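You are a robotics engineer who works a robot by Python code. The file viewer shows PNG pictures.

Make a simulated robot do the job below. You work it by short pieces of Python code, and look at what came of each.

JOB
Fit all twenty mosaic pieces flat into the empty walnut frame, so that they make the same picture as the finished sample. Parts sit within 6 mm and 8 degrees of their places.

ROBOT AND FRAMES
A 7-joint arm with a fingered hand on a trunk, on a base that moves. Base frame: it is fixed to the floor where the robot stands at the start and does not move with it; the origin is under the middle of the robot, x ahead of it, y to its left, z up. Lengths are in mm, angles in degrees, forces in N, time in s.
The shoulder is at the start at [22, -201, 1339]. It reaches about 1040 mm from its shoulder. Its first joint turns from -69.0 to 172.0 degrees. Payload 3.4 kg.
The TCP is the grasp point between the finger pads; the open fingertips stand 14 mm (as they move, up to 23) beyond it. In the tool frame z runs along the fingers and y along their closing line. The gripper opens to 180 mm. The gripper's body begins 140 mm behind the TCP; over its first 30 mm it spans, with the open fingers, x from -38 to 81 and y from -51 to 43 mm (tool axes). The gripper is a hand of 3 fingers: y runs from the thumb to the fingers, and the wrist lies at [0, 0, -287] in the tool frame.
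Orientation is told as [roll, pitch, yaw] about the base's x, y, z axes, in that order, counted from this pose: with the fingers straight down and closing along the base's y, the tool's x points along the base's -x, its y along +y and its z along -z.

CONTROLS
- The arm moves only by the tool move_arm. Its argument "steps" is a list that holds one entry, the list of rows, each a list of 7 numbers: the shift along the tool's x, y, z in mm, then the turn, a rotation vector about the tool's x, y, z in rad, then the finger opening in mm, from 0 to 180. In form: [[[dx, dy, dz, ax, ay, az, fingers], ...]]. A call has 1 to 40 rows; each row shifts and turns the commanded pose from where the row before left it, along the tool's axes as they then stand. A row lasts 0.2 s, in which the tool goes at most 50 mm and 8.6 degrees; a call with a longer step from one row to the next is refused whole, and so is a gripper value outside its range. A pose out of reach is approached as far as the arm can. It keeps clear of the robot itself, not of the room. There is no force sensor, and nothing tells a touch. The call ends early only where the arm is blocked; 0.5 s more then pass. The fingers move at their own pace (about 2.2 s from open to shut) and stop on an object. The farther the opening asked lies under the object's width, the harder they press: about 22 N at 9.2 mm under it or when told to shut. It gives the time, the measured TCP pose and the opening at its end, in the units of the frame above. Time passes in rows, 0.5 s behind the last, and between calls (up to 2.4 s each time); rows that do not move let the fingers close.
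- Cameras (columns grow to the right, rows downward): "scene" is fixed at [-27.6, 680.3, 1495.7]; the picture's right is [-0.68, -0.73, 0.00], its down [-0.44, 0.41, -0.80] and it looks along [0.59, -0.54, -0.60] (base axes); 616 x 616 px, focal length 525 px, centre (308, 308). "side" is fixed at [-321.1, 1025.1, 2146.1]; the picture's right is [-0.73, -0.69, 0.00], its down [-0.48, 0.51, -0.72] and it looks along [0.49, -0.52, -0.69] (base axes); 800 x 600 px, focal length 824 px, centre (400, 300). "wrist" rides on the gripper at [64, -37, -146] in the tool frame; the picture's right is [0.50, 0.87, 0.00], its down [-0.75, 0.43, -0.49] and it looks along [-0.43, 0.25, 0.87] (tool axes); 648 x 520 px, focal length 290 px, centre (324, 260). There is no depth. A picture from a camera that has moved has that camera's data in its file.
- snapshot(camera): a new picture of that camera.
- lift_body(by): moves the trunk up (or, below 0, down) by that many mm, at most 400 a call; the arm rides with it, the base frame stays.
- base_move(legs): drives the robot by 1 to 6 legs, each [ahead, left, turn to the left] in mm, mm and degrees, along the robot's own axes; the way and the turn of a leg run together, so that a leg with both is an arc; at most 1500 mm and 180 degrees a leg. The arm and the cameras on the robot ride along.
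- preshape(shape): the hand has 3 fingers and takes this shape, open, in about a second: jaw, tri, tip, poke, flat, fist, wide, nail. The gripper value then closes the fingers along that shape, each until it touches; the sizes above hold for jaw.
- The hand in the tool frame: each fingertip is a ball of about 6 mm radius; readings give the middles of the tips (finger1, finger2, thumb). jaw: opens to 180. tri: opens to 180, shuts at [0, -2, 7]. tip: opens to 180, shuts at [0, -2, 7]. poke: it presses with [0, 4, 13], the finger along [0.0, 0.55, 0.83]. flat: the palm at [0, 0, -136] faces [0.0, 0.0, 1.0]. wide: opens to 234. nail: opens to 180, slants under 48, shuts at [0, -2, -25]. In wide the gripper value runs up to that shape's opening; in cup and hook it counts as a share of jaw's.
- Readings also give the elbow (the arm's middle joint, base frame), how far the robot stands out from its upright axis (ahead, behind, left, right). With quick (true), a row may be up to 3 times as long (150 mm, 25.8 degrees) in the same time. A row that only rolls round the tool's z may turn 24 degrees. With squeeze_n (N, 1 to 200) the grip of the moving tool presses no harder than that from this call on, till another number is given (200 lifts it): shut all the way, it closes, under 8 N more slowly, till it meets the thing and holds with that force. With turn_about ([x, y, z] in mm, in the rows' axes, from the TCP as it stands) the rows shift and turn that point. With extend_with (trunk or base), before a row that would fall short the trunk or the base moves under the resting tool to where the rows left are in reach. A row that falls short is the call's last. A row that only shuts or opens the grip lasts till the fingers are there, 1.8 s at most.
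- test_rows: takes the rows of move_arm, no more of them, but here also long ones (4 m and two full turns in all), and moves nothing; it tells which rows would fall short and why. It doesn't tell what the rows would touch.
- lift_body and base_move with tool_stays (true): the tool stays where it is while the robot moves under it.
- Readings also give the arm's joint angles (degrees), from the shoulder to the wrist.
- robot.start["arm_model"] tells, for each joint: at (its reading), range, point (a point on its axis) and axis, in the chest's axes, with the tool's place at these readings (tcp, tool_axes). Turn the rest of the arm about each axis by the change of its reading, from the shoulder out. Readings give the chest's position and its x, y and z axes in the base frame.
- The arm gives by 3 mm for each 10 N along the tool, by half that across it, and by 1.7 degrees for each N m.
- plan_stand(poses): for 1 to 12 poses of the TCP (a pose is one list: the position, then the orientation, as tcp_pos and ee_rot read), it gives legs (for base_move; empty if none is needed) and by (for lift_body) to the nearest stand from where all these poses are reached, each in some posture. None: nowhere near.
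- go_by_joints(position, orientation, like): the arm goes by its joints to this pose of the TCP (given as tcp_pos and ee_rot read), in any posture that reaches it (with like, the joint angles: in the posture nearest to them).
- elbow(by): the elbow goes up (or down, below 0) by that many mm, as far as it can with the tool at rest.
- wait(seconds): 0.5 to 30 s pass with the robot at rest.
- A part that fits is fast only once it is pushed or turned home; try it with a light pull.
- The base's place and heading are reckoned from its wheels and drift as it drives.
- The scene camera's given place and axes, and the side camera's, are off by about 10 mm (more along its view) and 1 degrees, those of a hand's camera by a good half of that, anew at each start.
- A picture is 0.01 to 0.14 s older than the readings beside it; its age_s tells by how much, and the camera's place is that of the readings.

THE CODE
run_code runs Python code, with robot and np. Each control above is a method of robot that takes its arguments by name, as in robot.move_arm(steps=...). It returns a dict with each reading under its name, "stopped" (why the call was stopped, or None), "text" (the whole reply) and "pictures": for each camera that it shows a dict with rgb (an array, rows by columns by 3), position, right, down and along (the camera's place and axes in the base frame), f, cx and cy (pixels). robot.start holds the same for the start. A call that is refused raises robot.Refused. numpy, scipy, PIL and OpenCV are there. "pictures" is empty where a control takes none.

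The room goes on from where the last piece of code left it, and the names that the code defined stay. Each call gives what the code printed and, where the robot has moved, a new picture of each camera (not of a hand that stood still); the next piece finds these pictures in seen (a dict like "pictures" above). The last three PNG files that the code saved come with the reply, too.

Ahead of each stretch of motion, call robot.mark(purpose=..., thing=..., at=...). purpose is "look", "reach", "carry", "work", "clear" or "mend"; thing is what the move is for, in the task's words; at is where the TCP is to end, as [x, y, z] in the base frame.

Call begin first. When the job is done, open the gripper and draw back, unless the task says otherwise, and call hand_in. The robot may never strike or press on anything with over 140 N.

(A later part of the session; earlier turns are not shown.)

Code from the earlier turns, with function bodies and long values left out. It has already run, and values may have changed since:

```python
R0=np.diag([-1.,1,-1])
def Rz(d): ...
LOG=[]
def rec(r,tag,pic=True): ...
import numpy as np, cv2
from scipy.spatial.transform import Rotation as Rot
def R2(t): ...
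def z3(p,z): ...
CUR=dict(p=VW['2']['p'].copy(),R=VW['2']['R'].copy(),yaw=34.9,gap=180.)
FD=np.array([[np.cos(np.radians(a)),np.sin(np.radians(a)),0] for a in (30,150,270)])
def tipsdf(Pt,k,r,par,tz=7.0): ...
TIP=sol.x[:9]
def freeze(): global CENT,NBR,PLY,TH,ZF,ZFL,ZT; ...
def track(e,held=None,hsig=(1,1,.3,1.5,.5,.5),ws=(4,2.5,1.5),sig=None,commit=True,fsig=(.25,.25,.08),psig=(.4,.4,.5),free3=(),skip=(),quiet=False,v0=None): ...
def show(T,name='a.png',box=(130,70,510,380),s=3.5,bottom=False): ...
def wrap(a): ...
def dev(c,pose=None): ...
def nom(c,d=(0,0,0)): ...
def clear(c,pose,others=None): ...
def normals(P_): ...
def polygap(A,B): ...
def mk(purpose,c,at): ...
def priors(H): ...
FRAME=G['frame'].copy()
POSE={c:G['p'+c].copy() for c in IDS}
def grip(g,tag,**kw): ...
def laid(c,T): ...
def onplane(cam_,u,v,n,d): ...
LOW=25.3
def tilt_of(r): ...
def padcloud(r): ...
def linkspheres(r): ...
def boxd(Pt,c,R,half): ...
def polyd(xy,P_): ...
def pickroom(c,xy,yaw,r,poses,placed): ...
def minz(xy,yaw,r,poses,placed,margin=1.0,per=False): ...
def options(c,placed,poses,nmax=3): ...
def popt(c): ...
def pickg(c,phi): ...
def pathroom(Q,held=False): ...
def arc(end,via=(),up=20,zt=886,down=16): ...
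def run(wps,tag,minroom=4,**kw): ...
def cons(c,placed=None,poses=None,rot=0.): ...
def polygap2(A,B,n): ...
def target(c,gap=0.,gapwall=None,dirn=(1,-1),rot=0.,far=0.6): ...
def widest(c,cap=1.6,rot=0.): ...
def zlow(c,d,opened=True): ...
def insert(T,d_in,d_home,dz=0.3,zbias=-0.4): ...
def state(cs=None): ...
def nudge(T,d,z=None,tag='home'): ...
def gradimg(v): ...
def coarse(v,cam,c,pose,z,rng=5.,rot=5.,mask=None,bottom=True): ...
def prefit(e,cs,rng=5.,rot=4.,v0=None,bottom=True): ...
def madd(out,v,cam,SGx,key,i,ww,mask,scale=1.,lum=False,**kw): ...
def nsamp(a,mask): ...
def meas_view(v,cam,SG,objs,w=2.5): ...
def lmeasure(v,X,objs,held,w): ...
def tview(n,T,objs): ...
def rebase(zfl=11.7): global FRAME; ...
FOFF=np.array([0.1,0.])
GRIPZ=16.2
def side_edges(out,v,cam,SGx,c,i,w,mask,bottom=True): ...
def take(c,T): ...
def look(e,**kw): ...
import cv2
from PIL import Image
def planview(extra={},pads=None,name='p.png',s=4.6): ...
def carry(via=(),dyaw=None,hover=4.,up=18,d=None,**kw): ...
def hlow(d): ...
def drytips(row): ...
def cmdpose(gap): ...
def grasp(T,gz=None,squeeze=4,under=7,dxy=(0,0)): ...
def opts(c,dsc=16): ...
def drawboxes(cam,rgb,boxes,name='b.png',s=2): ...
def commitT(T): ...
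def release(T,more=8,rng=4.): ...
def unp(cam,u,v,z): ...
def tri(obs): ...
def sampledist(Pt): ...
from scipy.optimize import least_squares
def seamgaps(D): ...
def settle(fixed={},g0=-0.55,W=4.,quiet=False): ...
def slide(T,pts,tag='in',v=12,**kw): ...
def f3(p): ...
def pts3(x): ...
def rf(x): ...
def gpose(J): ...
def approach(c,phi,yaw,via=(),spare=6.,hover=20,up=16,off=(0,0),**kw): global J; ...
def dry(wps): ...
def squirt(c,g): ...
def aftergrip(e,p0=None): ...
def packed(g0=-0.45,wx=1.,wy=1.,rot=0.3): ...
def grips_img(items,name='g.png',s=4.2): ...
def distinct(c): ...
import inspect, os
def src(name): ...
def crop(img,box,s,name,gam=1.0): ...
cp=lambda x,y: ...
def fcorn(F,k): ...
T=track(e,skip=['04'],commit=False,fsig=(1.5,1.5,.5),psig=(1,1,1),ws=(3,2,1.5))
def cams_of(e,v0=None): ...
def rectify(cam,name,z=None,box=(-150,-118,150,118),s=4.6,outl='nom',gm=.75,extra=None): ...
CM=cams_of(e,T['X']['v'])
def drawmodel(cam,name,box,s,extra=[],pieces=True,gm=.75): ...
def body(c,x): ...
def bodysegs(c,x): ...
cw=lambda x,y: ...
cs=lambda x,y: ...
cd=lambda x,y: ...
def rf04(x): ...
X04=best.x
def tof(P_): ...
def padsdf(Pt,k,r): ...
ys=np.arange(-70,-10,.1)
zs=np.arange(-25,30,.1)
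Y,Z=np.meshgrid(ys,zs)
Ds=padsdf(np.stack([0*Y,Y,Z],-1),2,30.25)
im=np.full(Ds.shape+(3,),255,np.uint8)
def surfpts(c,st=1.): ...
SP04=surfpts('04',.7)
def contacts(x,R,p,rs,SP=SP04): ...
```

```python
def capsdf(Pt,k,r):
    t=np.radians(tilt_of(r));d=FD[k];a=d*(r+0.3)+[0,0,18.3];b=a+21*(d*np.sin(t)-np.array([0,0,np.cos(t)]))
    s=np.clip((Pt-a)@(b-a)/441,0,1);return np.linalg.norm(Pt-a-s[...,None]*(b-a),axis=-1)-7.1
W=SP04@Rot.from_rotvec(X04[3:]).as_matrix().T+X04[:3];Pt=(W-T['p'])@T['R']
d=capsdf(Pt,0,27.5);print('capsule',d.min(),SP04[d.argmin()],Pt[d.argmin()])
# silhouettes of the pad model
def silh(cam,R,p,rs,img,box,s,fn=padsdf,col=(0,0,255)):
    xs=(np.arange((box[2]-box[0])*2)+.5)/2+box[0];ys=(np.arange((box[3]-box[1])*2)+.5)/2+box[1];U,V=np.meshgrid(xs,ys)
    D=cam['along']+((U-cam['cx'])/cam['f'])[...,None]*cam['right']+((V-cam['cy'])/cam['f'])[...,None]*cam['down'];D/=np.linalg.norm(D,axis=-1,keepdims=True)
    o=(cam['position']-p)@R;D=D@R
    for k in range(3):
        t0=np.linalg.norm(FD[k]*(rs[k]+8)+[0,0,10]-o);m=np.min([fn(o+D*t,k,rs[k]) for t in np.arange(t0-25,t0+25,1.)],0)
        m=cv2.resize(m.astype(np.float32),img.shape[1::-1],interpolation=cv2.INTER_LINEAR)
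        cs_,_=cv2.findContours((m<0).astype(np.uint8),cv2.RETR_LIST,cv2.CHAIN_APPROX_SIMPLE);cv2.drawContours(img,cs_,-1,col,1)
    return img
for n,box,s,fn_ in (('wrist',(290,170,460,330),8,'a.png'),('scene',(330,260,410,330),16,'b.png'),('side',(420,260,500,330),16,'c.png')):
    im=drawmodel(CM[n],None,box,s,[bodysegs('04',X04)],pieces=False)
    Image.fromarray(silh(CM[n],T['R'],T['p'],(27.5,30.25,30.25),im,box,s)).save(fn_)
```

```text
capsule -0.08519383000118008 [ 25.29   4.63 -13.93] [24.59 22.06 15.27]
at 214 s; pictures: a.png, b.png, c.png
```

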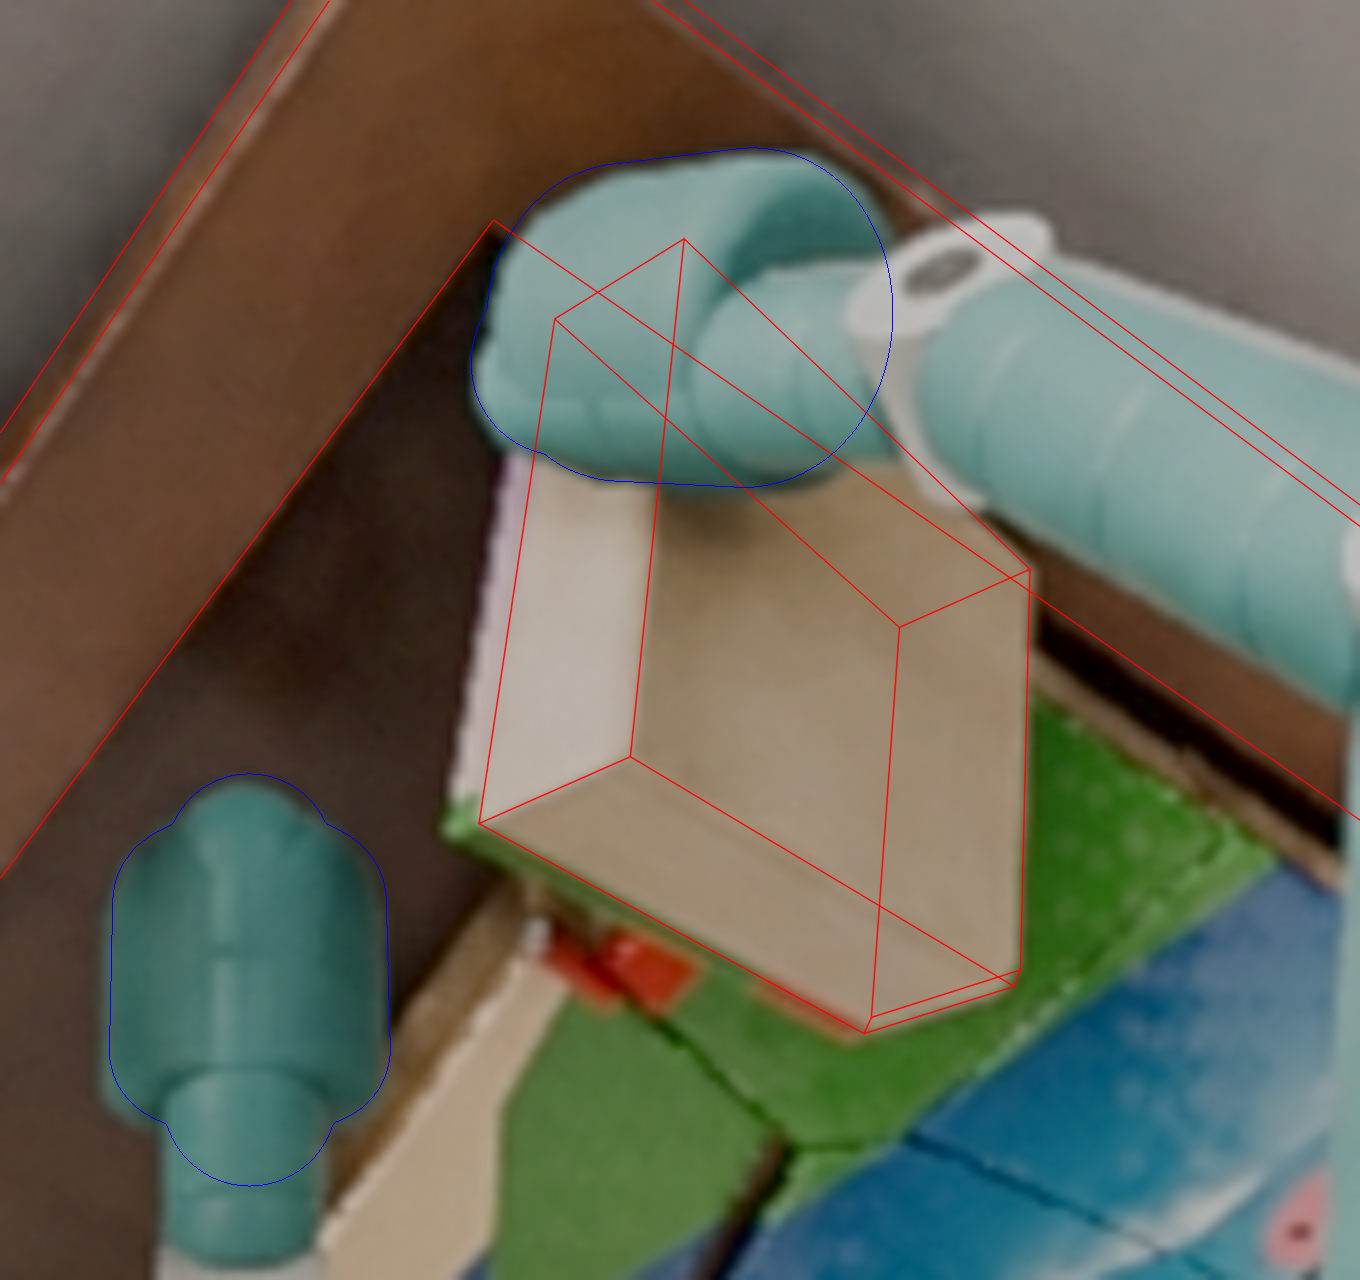

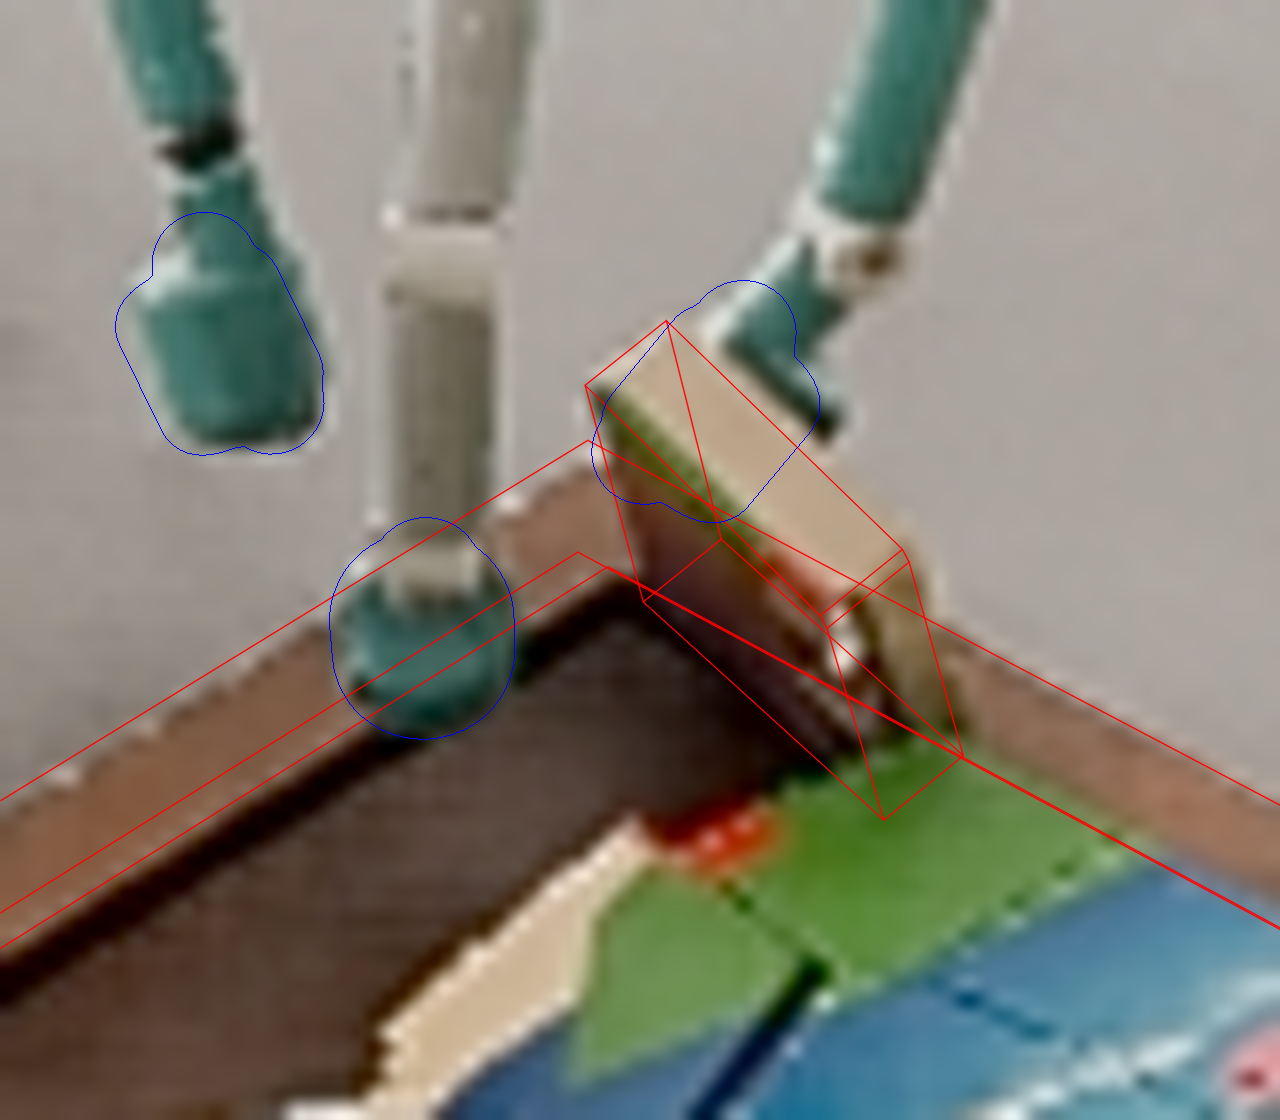

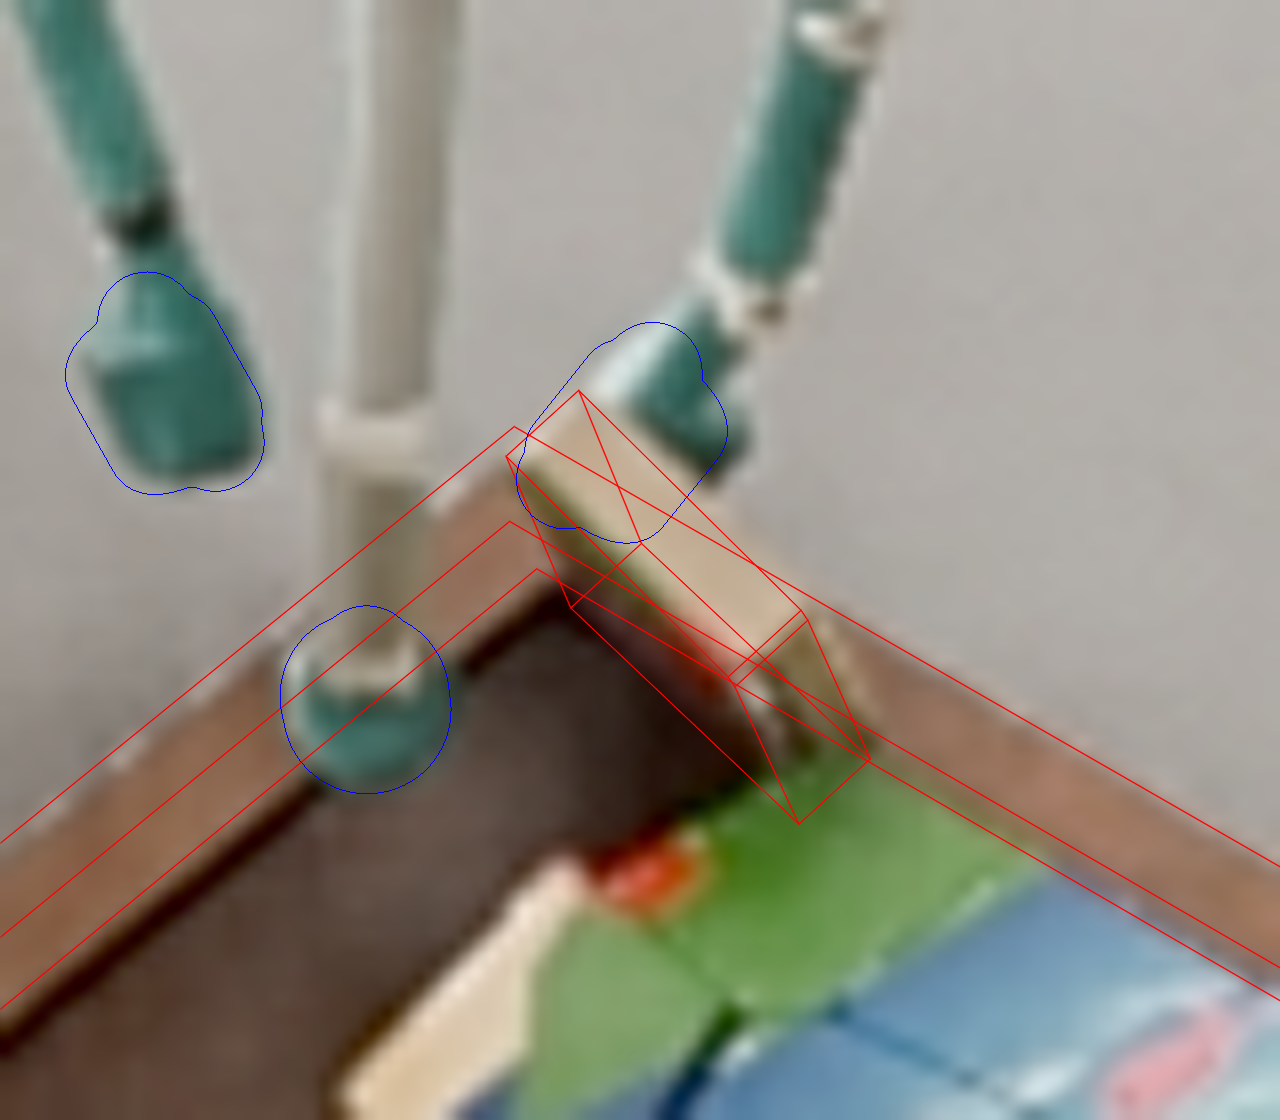

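```python
Rn,pn=T['R'].copy(),T['p'].copy();R04=Rot.from_rotvec(X04[3:]).as_matrix();W04=SP04@R04.T+X04[:3]
def ball(k,r): return FD[k]*(r+.3)+[0,0,18.3]
def inpiece(P_): return (np.atleast_2d(P_)-X04[:3])@R04
def dists(R,p,rs,W=None):
    Pt=((W04 if W is None else W)-p)@R;return np.array([[f(Pt,k,rs[k]).min() for k in range(3)] for f in (capsdf,padsdf)])
b1=Rn@ball(0,27.5)+pn;print('ball1 in piece',inpiece(b1),tof(b1[None]))
nP=R04[:,2];tP=nP*[1,1,0];tP/=np.linalg.norm(tP)
for al in (0,10,20,30,35,40,45,50):
    R_=Rz(al)@Rn;c=b1+tP*np.radians(al)*6.;p_=c-R_@ball(0,27.5);b2=R_@ball(1,30.25)+p_
    print(al,'dist cap/pad',np.round(dists(R_,p_,(27.5,30.25,30.25)),1).tolist(),'ball1',inpiece(c)[0],'ball2',inpiece(b2)[0],tof(b2[None])[0])
print(LOG[-1]["joints allow a turn about the tool's z of"])
```

```text
ball1 in piece [[ 32.61   7.44 -10.14]] [[124.22  86.84  29.48]]
0 dist cap/pad [[-0.1, 26.8, 43.1], [-6.0, 25.7, 43.2]] ball1 [ 32.61   7.44 -10.14] ball2 [ 20.09 -14.1   33.85] [73.93 81.66 29.44]
10 dist cap/pad [[0.3, 24.3, 41.0], [-5.2, 22.6, 41.1]] ball1 [32.68  7.02 -9.18] ball2 [ 11.94 -14.45  31.62] [74.57 73.23 29.44]
20 dist cap/pad [[0.4, 19.8, 39.0], [-4.2, 17.5, 39.1]] ball1 [32.75  6.61 -8.22] ball2 [  4.43 -14.15  28.15] [76.69 65.23 29.44]
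30 dist cap/pad [[0.4, 13.9, 37.1], [-3.1, 10.9, 37.1]] ball1 [32.82  6.19 -7.26] ball2 [ -2.22 -13.22  23.57] [80.19 57.89 29.44]
35 dist cap/pad [[0.5, 10.4, 36.2], [-2.6, 7.2, 36.3]] ball1 [32.85  5.99 -6.78] ball2 [ -5.16 -12.53  20.92] [82.41 54.54 29.44]
40 dist cap/pad [[0.5, 6.7, 35.4], [-2.0, 3.3, 35.5]] ball1 [32.88  5.78 -6.3 ] ball2 [ -7.82 -11.7   18.06] [84.93 51.45 29.44]
45 dist cap/pad [[0.5, 2.7, 34.7], [-1.5, -0.7, 34.8]] ball1 [32.92  5.57 -5.82] ball2 [-10.16 -10.74  15.01] [87.71 48.63 29.44]
50 dist cap/pad [[0.6, -1.5, 34.1], [-0.9, -4.5, 34.1]] ball1 [32.95  5.36 -5.34] ball2 [-12.17  -9.65  11.81] [90.74 46.12 29.44]
[130.0, -210.0]
at 214 s; pictures: none, as the robot has not moved
```

```python
def rows_from(poses,gaps):
    p,R=CUR['p'],CUR['R'];rows=[]
    for (Rk,pk),g in zip(poses,gaps):
        rows.append([float(x) for x in (*(R.T@(pk-p)),*Rot.from_matrix(R.T@Rk).as_rotvec(),g)]);p,R=pk,Rk
    return rows,p,R
def gop(poses,gaps,tag,yaw=None,test=False,**kw):
    rows,p,R=rows_from(poses,gaps);t=robot.test_rows(steps=[rows])['text']
    if test or not t.startswith('every row'): print('NOT RUN',len(rows),t);return None
    r=robot.move_arm(steps=[rows],**kw);e=rec(r,tag);e['pics']=dict(r['pictures'])
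    y=Rot.from_matrix(R@R0.T).as_euler('xyz',degrees=True)[2];y=CUR['yaw']+wrap(y-CUR['yaw']) if yaw is None else yaw
    CUR.update(p=p,R=R,yaw=float(y),gap=rows[-1][6]);e['cmd']=dict(CUR)
    print('   rows',len(rows),'cmd',p,round(y,2),'err',np.array(r['tcp_pos'])-p,'tips',r['fingertips'])
    if r['stopped']: print(r['text'])
    return e
als=43*np.array([.08,.24,.42,.60,.78,.93,1.]);poses=[]
for al in als:
    R_=Rz(al)@Rn;c=b1+tP*np.radians(al)*6.-R04[:,0]*[1,1,0]*0.8*al/43;p_=c-R_@ball(0,27.5)
    poses.append((Rz(al)@CUR['R'],CUR['p']+(p_-pn)))
robot.mark(purpose='mend',thing='mosaic piece (lighthouse), tipped on edge',at=[float(x) for x in poses[-1][1]])
e=gop(poses,[CUR['gap']]*len(poses),'catch 04')
CM=cams_of(e)
drawmodel(CM['wrist'],'a.png',(200,130,500,400),4.6,[bodysegs('04',X04)],pieces=False);drawmodel(CM['scene'],'b.png',(330,260,410,330),16,[bodysegs('04',X04)],pieces=False);drawmodel(CM['side'],'c.png',(420,260,500,330),16,[bodysegs('04',X04)],pieces=False);
```

```text
92 catch 04 t 216.0 pos [519.2, -31.1, 869.1] rot [-0.2, 0.2, 137.8] gap 48.7 stopped None q [64.6, 102.0, -97.1, 117.4, -101.8, 58.9, 5.5]
   rows 7 cmd [518.89 -30.28 870.77] 137.93 err [ 0.31 -0.82 -1.67] tips [[25.5, 16.5, 6.9], [-25.6, 14.8, 7.4], [-0.7, -31.0, 7.6]]
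Traceback (most recent call last):
  File "code170", line 21, in <module>
    CM=cams_of(e)
  File "code162", line 4, in cams_of
    v=mkview(e);cw=wcam(*toolpose(v,np.zeros(6) if v0 is None else v0),G['mount'],G['fs'][0]);cw['rgb']=e['pics']['wrist']['rgb']
KeyError: 'wrist'
at 216 s; pictures: scene, wrist, side
```

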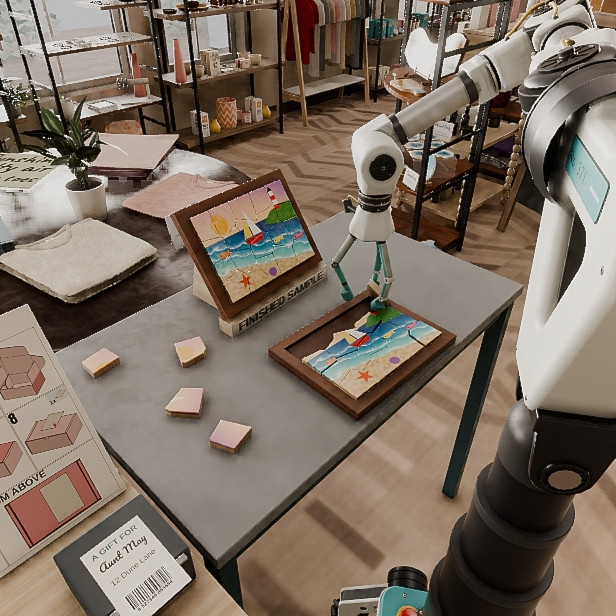

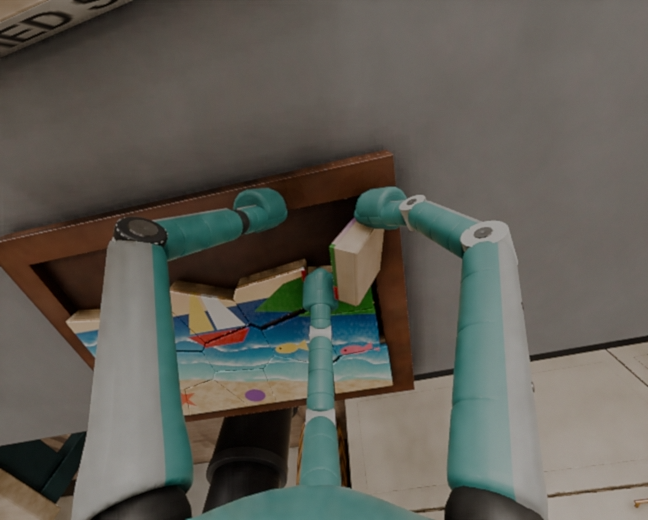

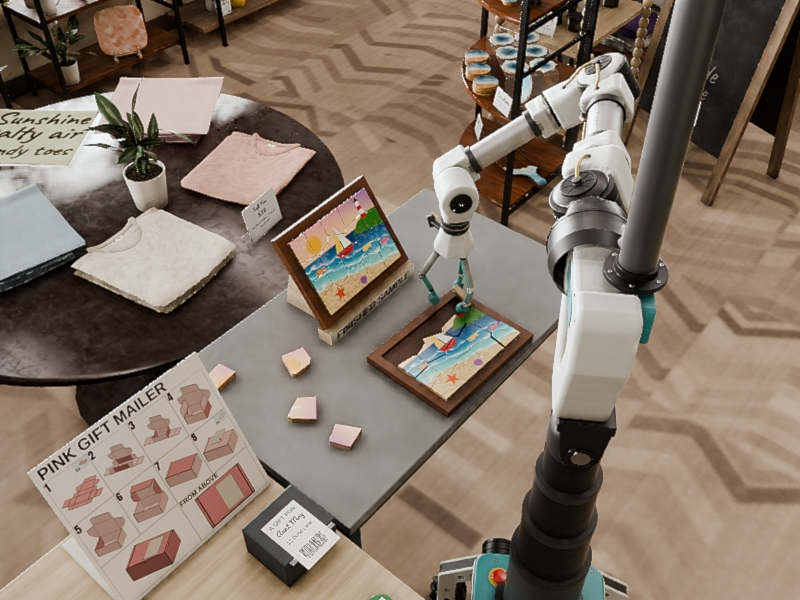

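```python
def allpics(e):
    e['pics']={k:robot.snapshot(camera=k)['pictures'][k] for k in ('wrist','scene','side')};return e
def gop(poses,gaps,tag,yaw=None,test=False,**kw):
    rows,p,R=rows_from(poses,gaps);t=robot.test_rows(steps=[rows])['text']
    if test or not t.startswith('every row'): print('NOT RUN',len(rows),t);return None
    r=robot.move_arm(steps=[rows],**kw);e=rec(r,tag);allpics(e)
    y=Rot.from_matrix(R@R0.T).as_euler('xyz',degrees=True)[2];y=CUR['yaw']+wrap(y-CUR['yaw']) if yaw is None else yaw
    CUR.update(p=p,R=R,yaw=float(y),gap=rows[-1][6]);e['cmd']=dict(CUR)
    print('   rows',len(rows),'cmd',p,round(y,2),'err',np.array(r['tcp_pos'])-p,'tips',r['fingertips'])
    if r['stopped']: print(r['text'])
    return e
e=allpics(LOG[-1])
# rough new places of the laid pieces, read off the rectified pictures
guess={'10':(-1,-.3),'11':(-1.5,-.3),'12':(-2.3,-.3),'13':(-3.5,-.2),'14':(-4,-2.8),'20':(-1,-1.5),'21':(-1.6,-1.7),'22':(-2.4,-1.8),'23':(-3.3,-2),'24':(-4,-2),'30':(-1,-.7),'31':(-1.7,-.7),'32':(-2.5,-.7),'33':(-3.2,-.7),'34':(.8,-.7)}
for c,d in guess.items(): POSE[c]=nom(c,(*d,0))
T=track(e,skip=['04'],commit=False,fsig=(1.5,1.5,.5),psig=(1,1,1),ws=(3,2,1.5))
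show(T,box=(0,130,440,440),s=3.1)
CM=cams_of(e,T['X']['v'])
drawmodel(CM['wrist'],'b.png',(280,170,430,320),9,[bodysegs('04',X04)],pieces=False);drawmodel(CM['scene'],'c.png',(330,260,410,330),16,[bodysegs('04',X04)],pieces=False);
```

```text
tcp [520.3  -31.56 869.48] eu [ -0.35   0.27 137.99] dv [ 1.11 -1.05  0.02  0.05 -0.1   0.12] | n 41 med 0.35 out 0 frame d [-0.89 -0.42 -0.5 ] dz [0.52]
  moved {'10': [1.4, -1.2, -0.9], '12': [-0.6, -0.4, -0.7], '13': [0.9, -0.2, 1.4], '14': [1.0, 0.3, 0.2], '22': [-0.1, 0.8, -0.2], '23': [-1.1, 0.1, -0.4], '24': [0.1, 0.4, -1.1], '31': [-0.5, 0.2, -0.3], '32': [-0.6, 0.8, -0.2], '33': [-0.7, 0.8, -0.3], '34': [-1.6, 0.2, -0.5]}
at 216 s; pictures: a.png, b.png, c.png
```

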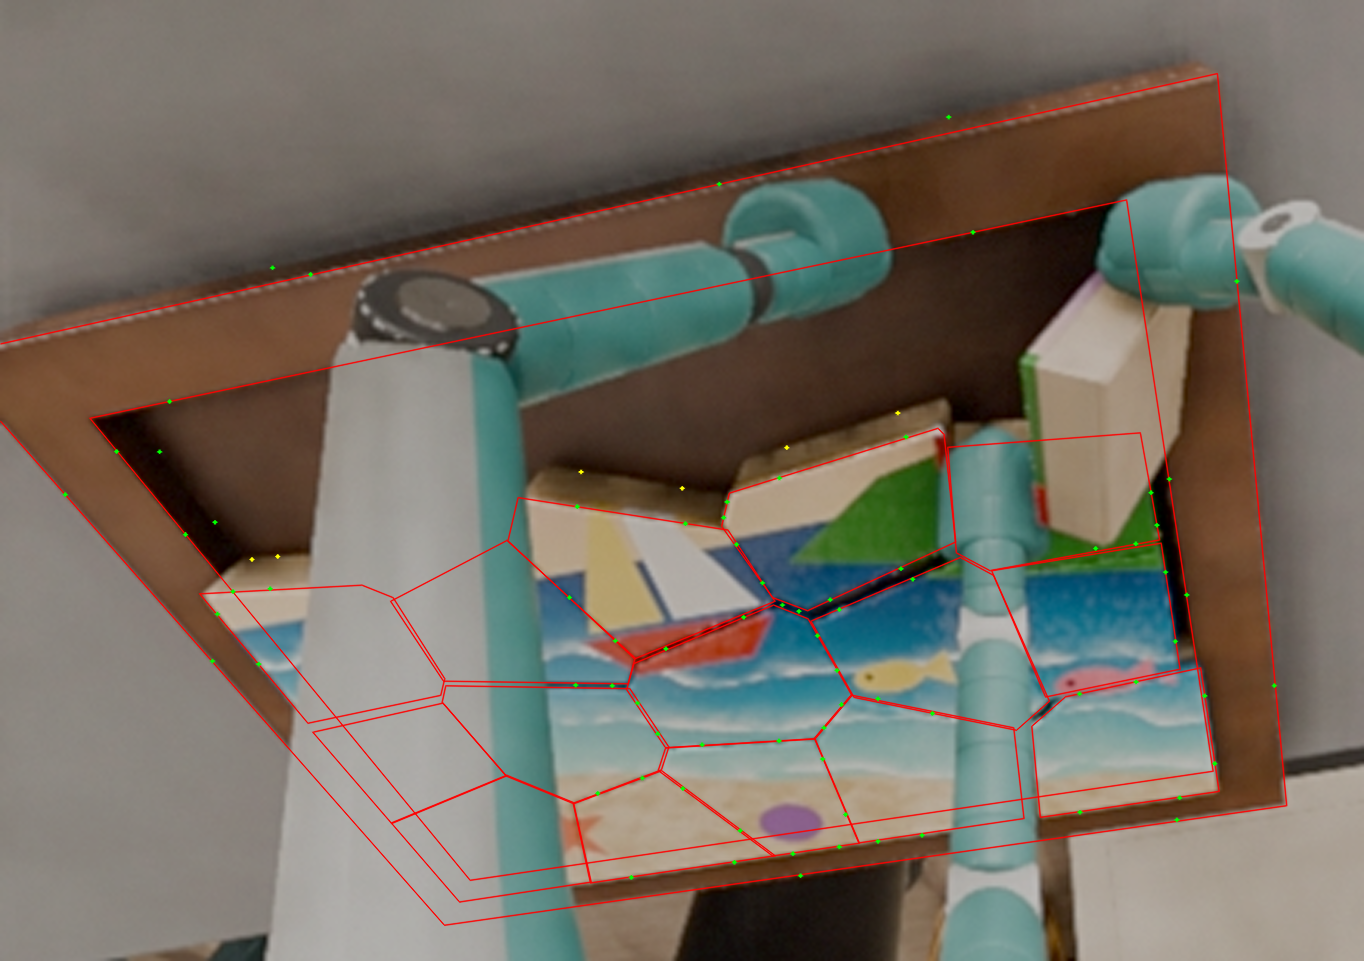

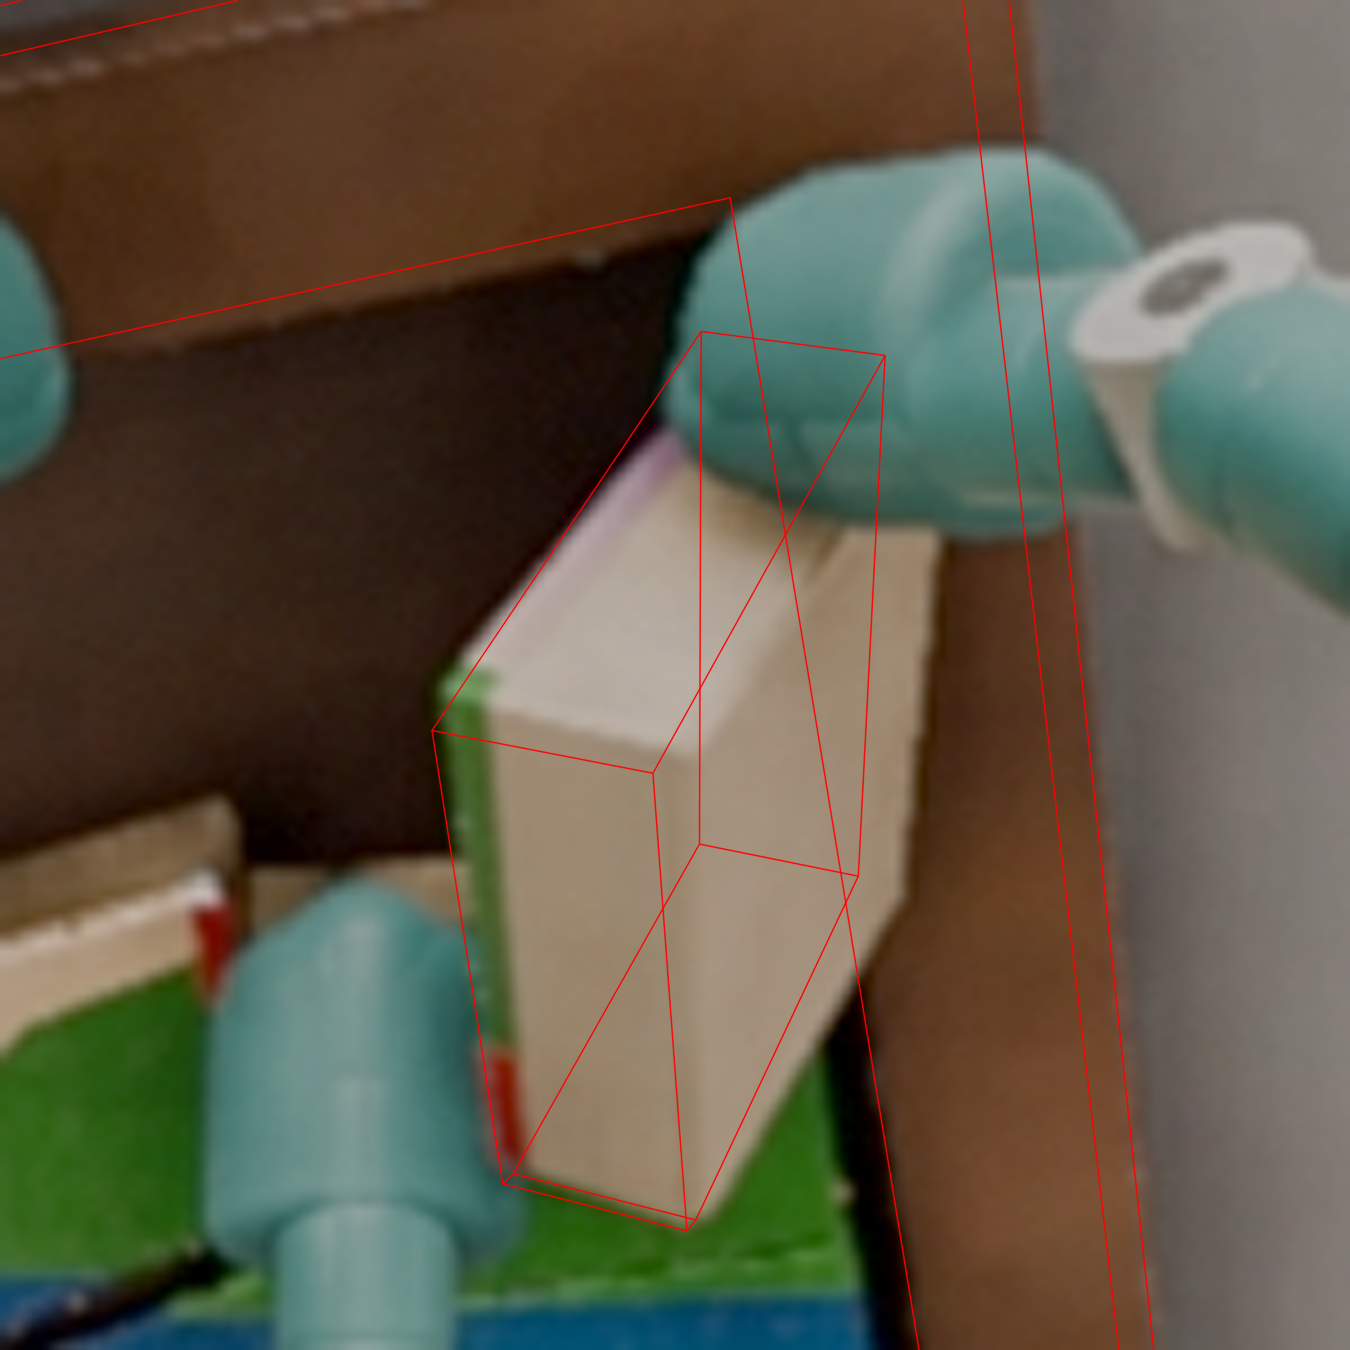

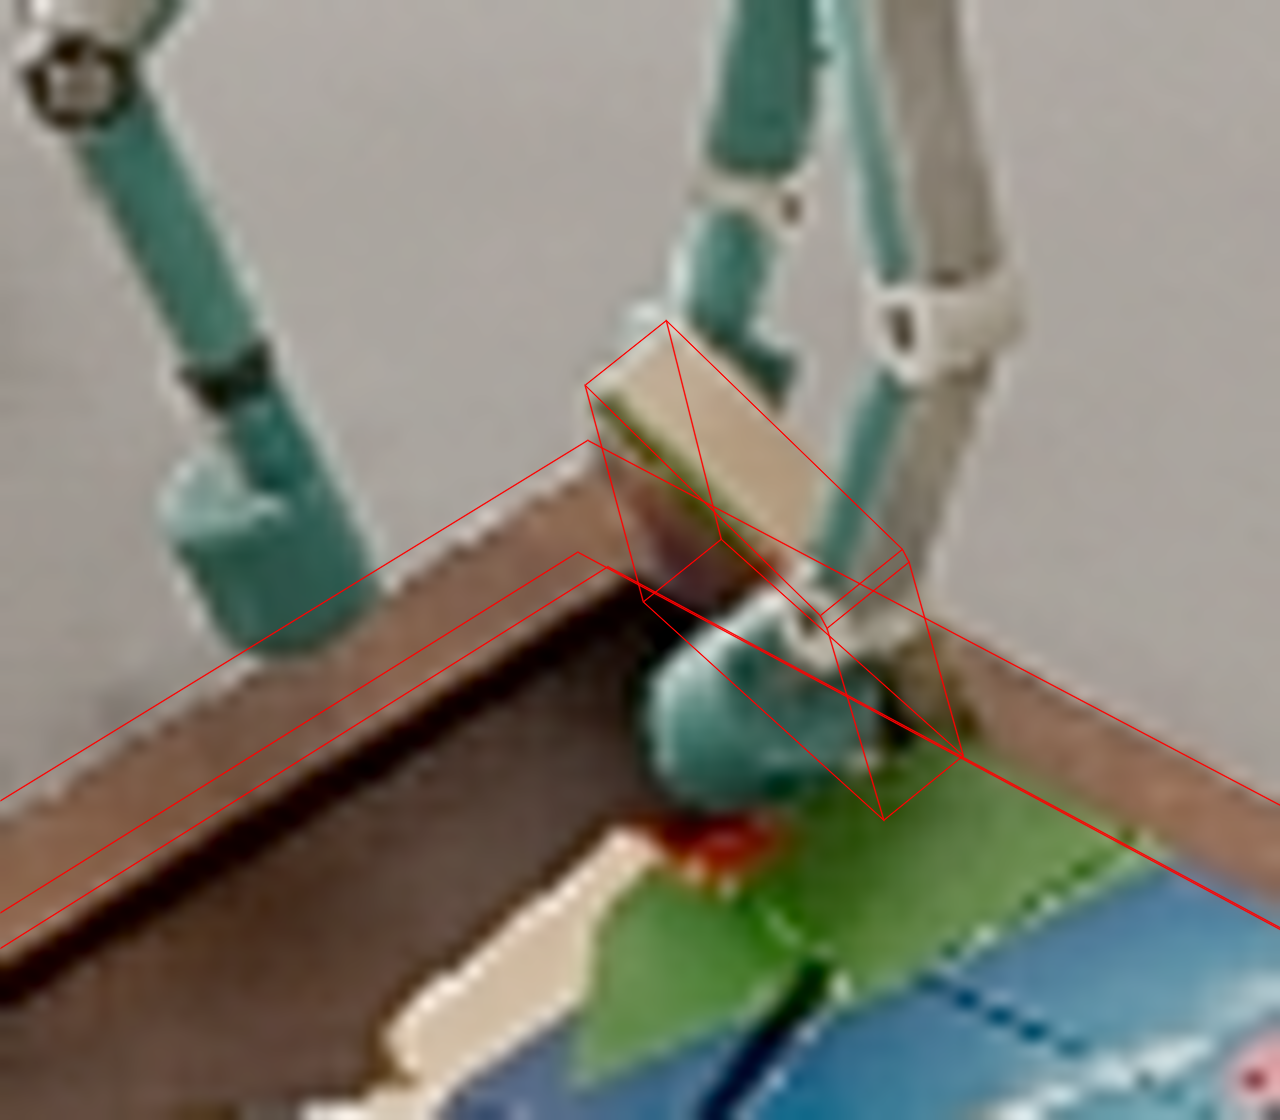

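```python
for it in range(2):
    T=track(e,skip=['04'],commit=True,fsig=(5,5,1),psig=(1,1,1),ws=(2,1.5),v0=T['X']['v'])
print(FRAME);settle();state()
CM=cams_of(e,T['X']['v'])
cw=lambda x,y:np.array([280+x/9,170+y/9]);cs=lambda x,y:np.array([330+x/16,260+y/16])
OB=[('wrist',0,2,cw(436,685),1),('wrist',1,2,cw(695,755),1),('wrist',1,3,cw(700,1225),1),('wrist',0,3,cw(493,1168),1),('wrist',1,0,cw(905,893),1),
    ('scene',0,2,cs(592,395),.7),('scene',1,2,cs(672,325),.7),('scene',1,0,cs(972,735),.5)]
OL=[('wrist',0,1,cw(665,428)),('wrist',1,1,cw(845,535)),('wrist',1,0,cw(940,545))]
def body(c,x):
    R=Rot.from_rotvec(x[3:6]).as_matrix();th=x[6] if len(x)>6 else TH;return z3(PLY[c],0)@R.T+x[:3],z3(PLY[c],-th)@R.T+x[:3],R
for x0 in (X04,np.r_[X04,TH]):
    r=least_squares(rf04,x0);print(r.x,r.cost,np.round(r.fun,1))
    t,b,R=body('04',r.x);print('top face\n',tof(t),'\nunderside\n',tof(b));print('normal',np.r_[R[:2,2]@R2(FRAME[2]),R[2,2]])
X04b=r.x
drawmodel(CM['wrist'],'b.png',(280,170,430,320),9,[bodysegs('04',X04b)],pieces=False);drawmodel(CM['scene'],'c.png',(330,260,410,330),16,[bodysegs('04',X04b)],pieces=False);drawmodel(CM['side'],'a.png',(420,260,500,330),16,[bodysegs('04',X04b)],pieces=False);
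```

```text
tcp [520.51 -31.54 869.4 ] eu [ -0.36   0.25 138.01] dv [ 1.33 -1.04 -0.06  0.08 -0.09  0.14] | n 41 med 0.35 out 0 frame d [-0.71 -0.39 -0.48] dz [0.54]
  moved {'10': [1.6, -1.1, -0.9], '12': [-0.5, -0.4, -0.7], '13': [1.1, -0.2, 1.4], '14': [-0.7, 0.2, -0.2], '21': [0.4, 0.1, -0.1], '22': [0.1, 0.8, -0.2], '23': [-0.8, 0.1, -0.4], '24': [-0.9, 0.4, -1.3], '31': [-0.4, 0.2, -0.2], '32': [-0.5, 0.7, -0.2], '33': [-0.5, 0.7, -0.3], '34': [-1.2, 0.2, -0.4]}
  tcp [520.34 -31.48 869.47] eu [ -0.34   0.26 137.97] dv [ 1.15 -0.97  0.    0.05 -0.09  0.1 ] | n 41 med 0.31 out 0 frame d [-0.12  0.07 -0.05] dz [0.5]
  moved {'10': [1.5, -1.1, -1.0], '14': [-0.4, 0.1, -0.1], '22': [-0.1, 0.5, -0.1], '24': [-0.4, 0.2, -0.4], '31': [-0.5, 0.3, -0.3], '32': [-0.7, 0.8, -0.2], '33': [-0.4, 0.4, -0.3], '34': [-0.5, 0.1, -0.1]}
[441.67  62.02 -89.75]
  settled {'33': [0.4, -0.1, 0.2], '24': [0.2, 0.0, 0.4], '22': [0.6, 0.1, 0.2], '21': [-0.4, 0.2, -0.1], '10': [0.3, 0.0, -0.5]}
   34 dev [ 0.76 -0.68 -0.01] {'23': 2.54, '24': -0.15, 'R': -0.3, 'B': -0.35, '33': 4.93}
   33 dev [-3.71 -0.56  0.17] {'22': -0.03, '23': -0.56, '34': 4.93, 'B': -0.31, '32': -0.57}
   32 dev [-2.58  0.01  0.18] {'21': -0.55, '22': -0.55, '33': -0.57, 'B': 0.31, '31': -0.55}
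   31 dev [-1.38 -0.32  0.4 ] {'21': -0.14, '32': -0.55, 'B': -0.22, '30': 0.0}
   30 dev [-0.9  -0.84  0.39] {'20': -0.24, '21': -0.56, '31': 0.0, 'B': -0.71, 'L': -0.54}
   24 dev [-4.55 -1.53 -0.69] {'14': -0.36, 'R': 4.75, '34': -0.15, '23': -0.56}
   23 dev [-3.67 -1.76 -0.04] {'13': 3.43, '14': -0.55, '24': -0.56, '34': 2.54, '33': -0.56, '22': -0.03}
   22 dev [-3.26 -0.9   0.42] {'12': 0.56, '13': 2.31, '23': -0.03, '33': -0.03, '32': -0.55, '21': -0.57, '11': 0.23}
   21 dev [-2.08 -1.2   0.42] {'10': 0.25, '11': 2.08, '22': -0.57, '32': -0.55, '31': -0.14, '30': -0.56, '20': -0.51}
   20 dev [-1.03 -1.62  0.46] {'10': 1.62, '21': -0.51, '30': -0.24, 'L': -0.7}
   14 dev [-4.78 -2.14  0.19] {'R': 5.18, '24': -0.36, '23': -0.55, '13': 0.09}
   13 dev [-3.71  2.04  1.95] {'14': 0.09, '23': 3.43, '22': 2.31, '12': -0.5}
   12 dev [-2.6  -0.38 -0.34] {'13': -0.5, '22': 0.56, '11': -0.52}
   11 dev [-2.02  0.33  0.44] {'12': -0.52, '22': 0.23, '21': 2.08, '10': -0.44}
   10 dev [-1.17 -0.41  0.01] {'11': -0.44, '21': 0.25, '20': 1.62, 'L': -0.71}
[501.94 -46.75 851.49  -2.06   0.1   -0.25] 11.617017216776484 [ 2.4  0.7 -2.1 -0.6 -1.3  0.3  1.6 -0.3 -0.6 -0.3 -0.5 -1.2 -0.4 -1.1  0.2 -0.3 -1.6  1.3 -0.2]
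top face
 [[117.11  37.71   3.39]
 [125.82  85.36  10.17]
 [100.36  83.44  56.4 ]
 [ 95.4   39.78  44.59]
 [ 96.21  38.96  42.7 ]] 
underside
 [[129.07  34.61   9.85]
 [137.77  82.26  16.62]
 [112.31  80.34  62.85]
 [107.36  36.68  51.05]
 [108.17  35.86  49.15]]
normal [-0.86  0.22 -0.46]
[500.67 -45.25 848.59  -2.05   0.1   -0.24  16.32] 1.3573661497516074 [ 0.4  0.5 -0.3 -0.2  0.3  0.4 -0.1 -0.9 -0.2  0.3 -0.6 -0.1  0.1 -0.4  0.6  0.2  0.2  0.1  0.1]
top face
 [[115.37  36.3    0.55]
 [123.95  84.03   6.87]
 [ 99.1   82.33  53.44]
 [ 94.19  38.57  42.01]
 [ 94.98  37.74  40.1 ]] 
underside
 [[129.48  32.78   7.95]
 [138.07  80.51  14.28]
 [113.21  78.81  60.85]
 [108.3   35.05  49.41]
 [109.09  34.22  47.51]]
normal [-0.86  0.22 -0.45]
at 216 s; pictures: b.png, c.png, a.png
```

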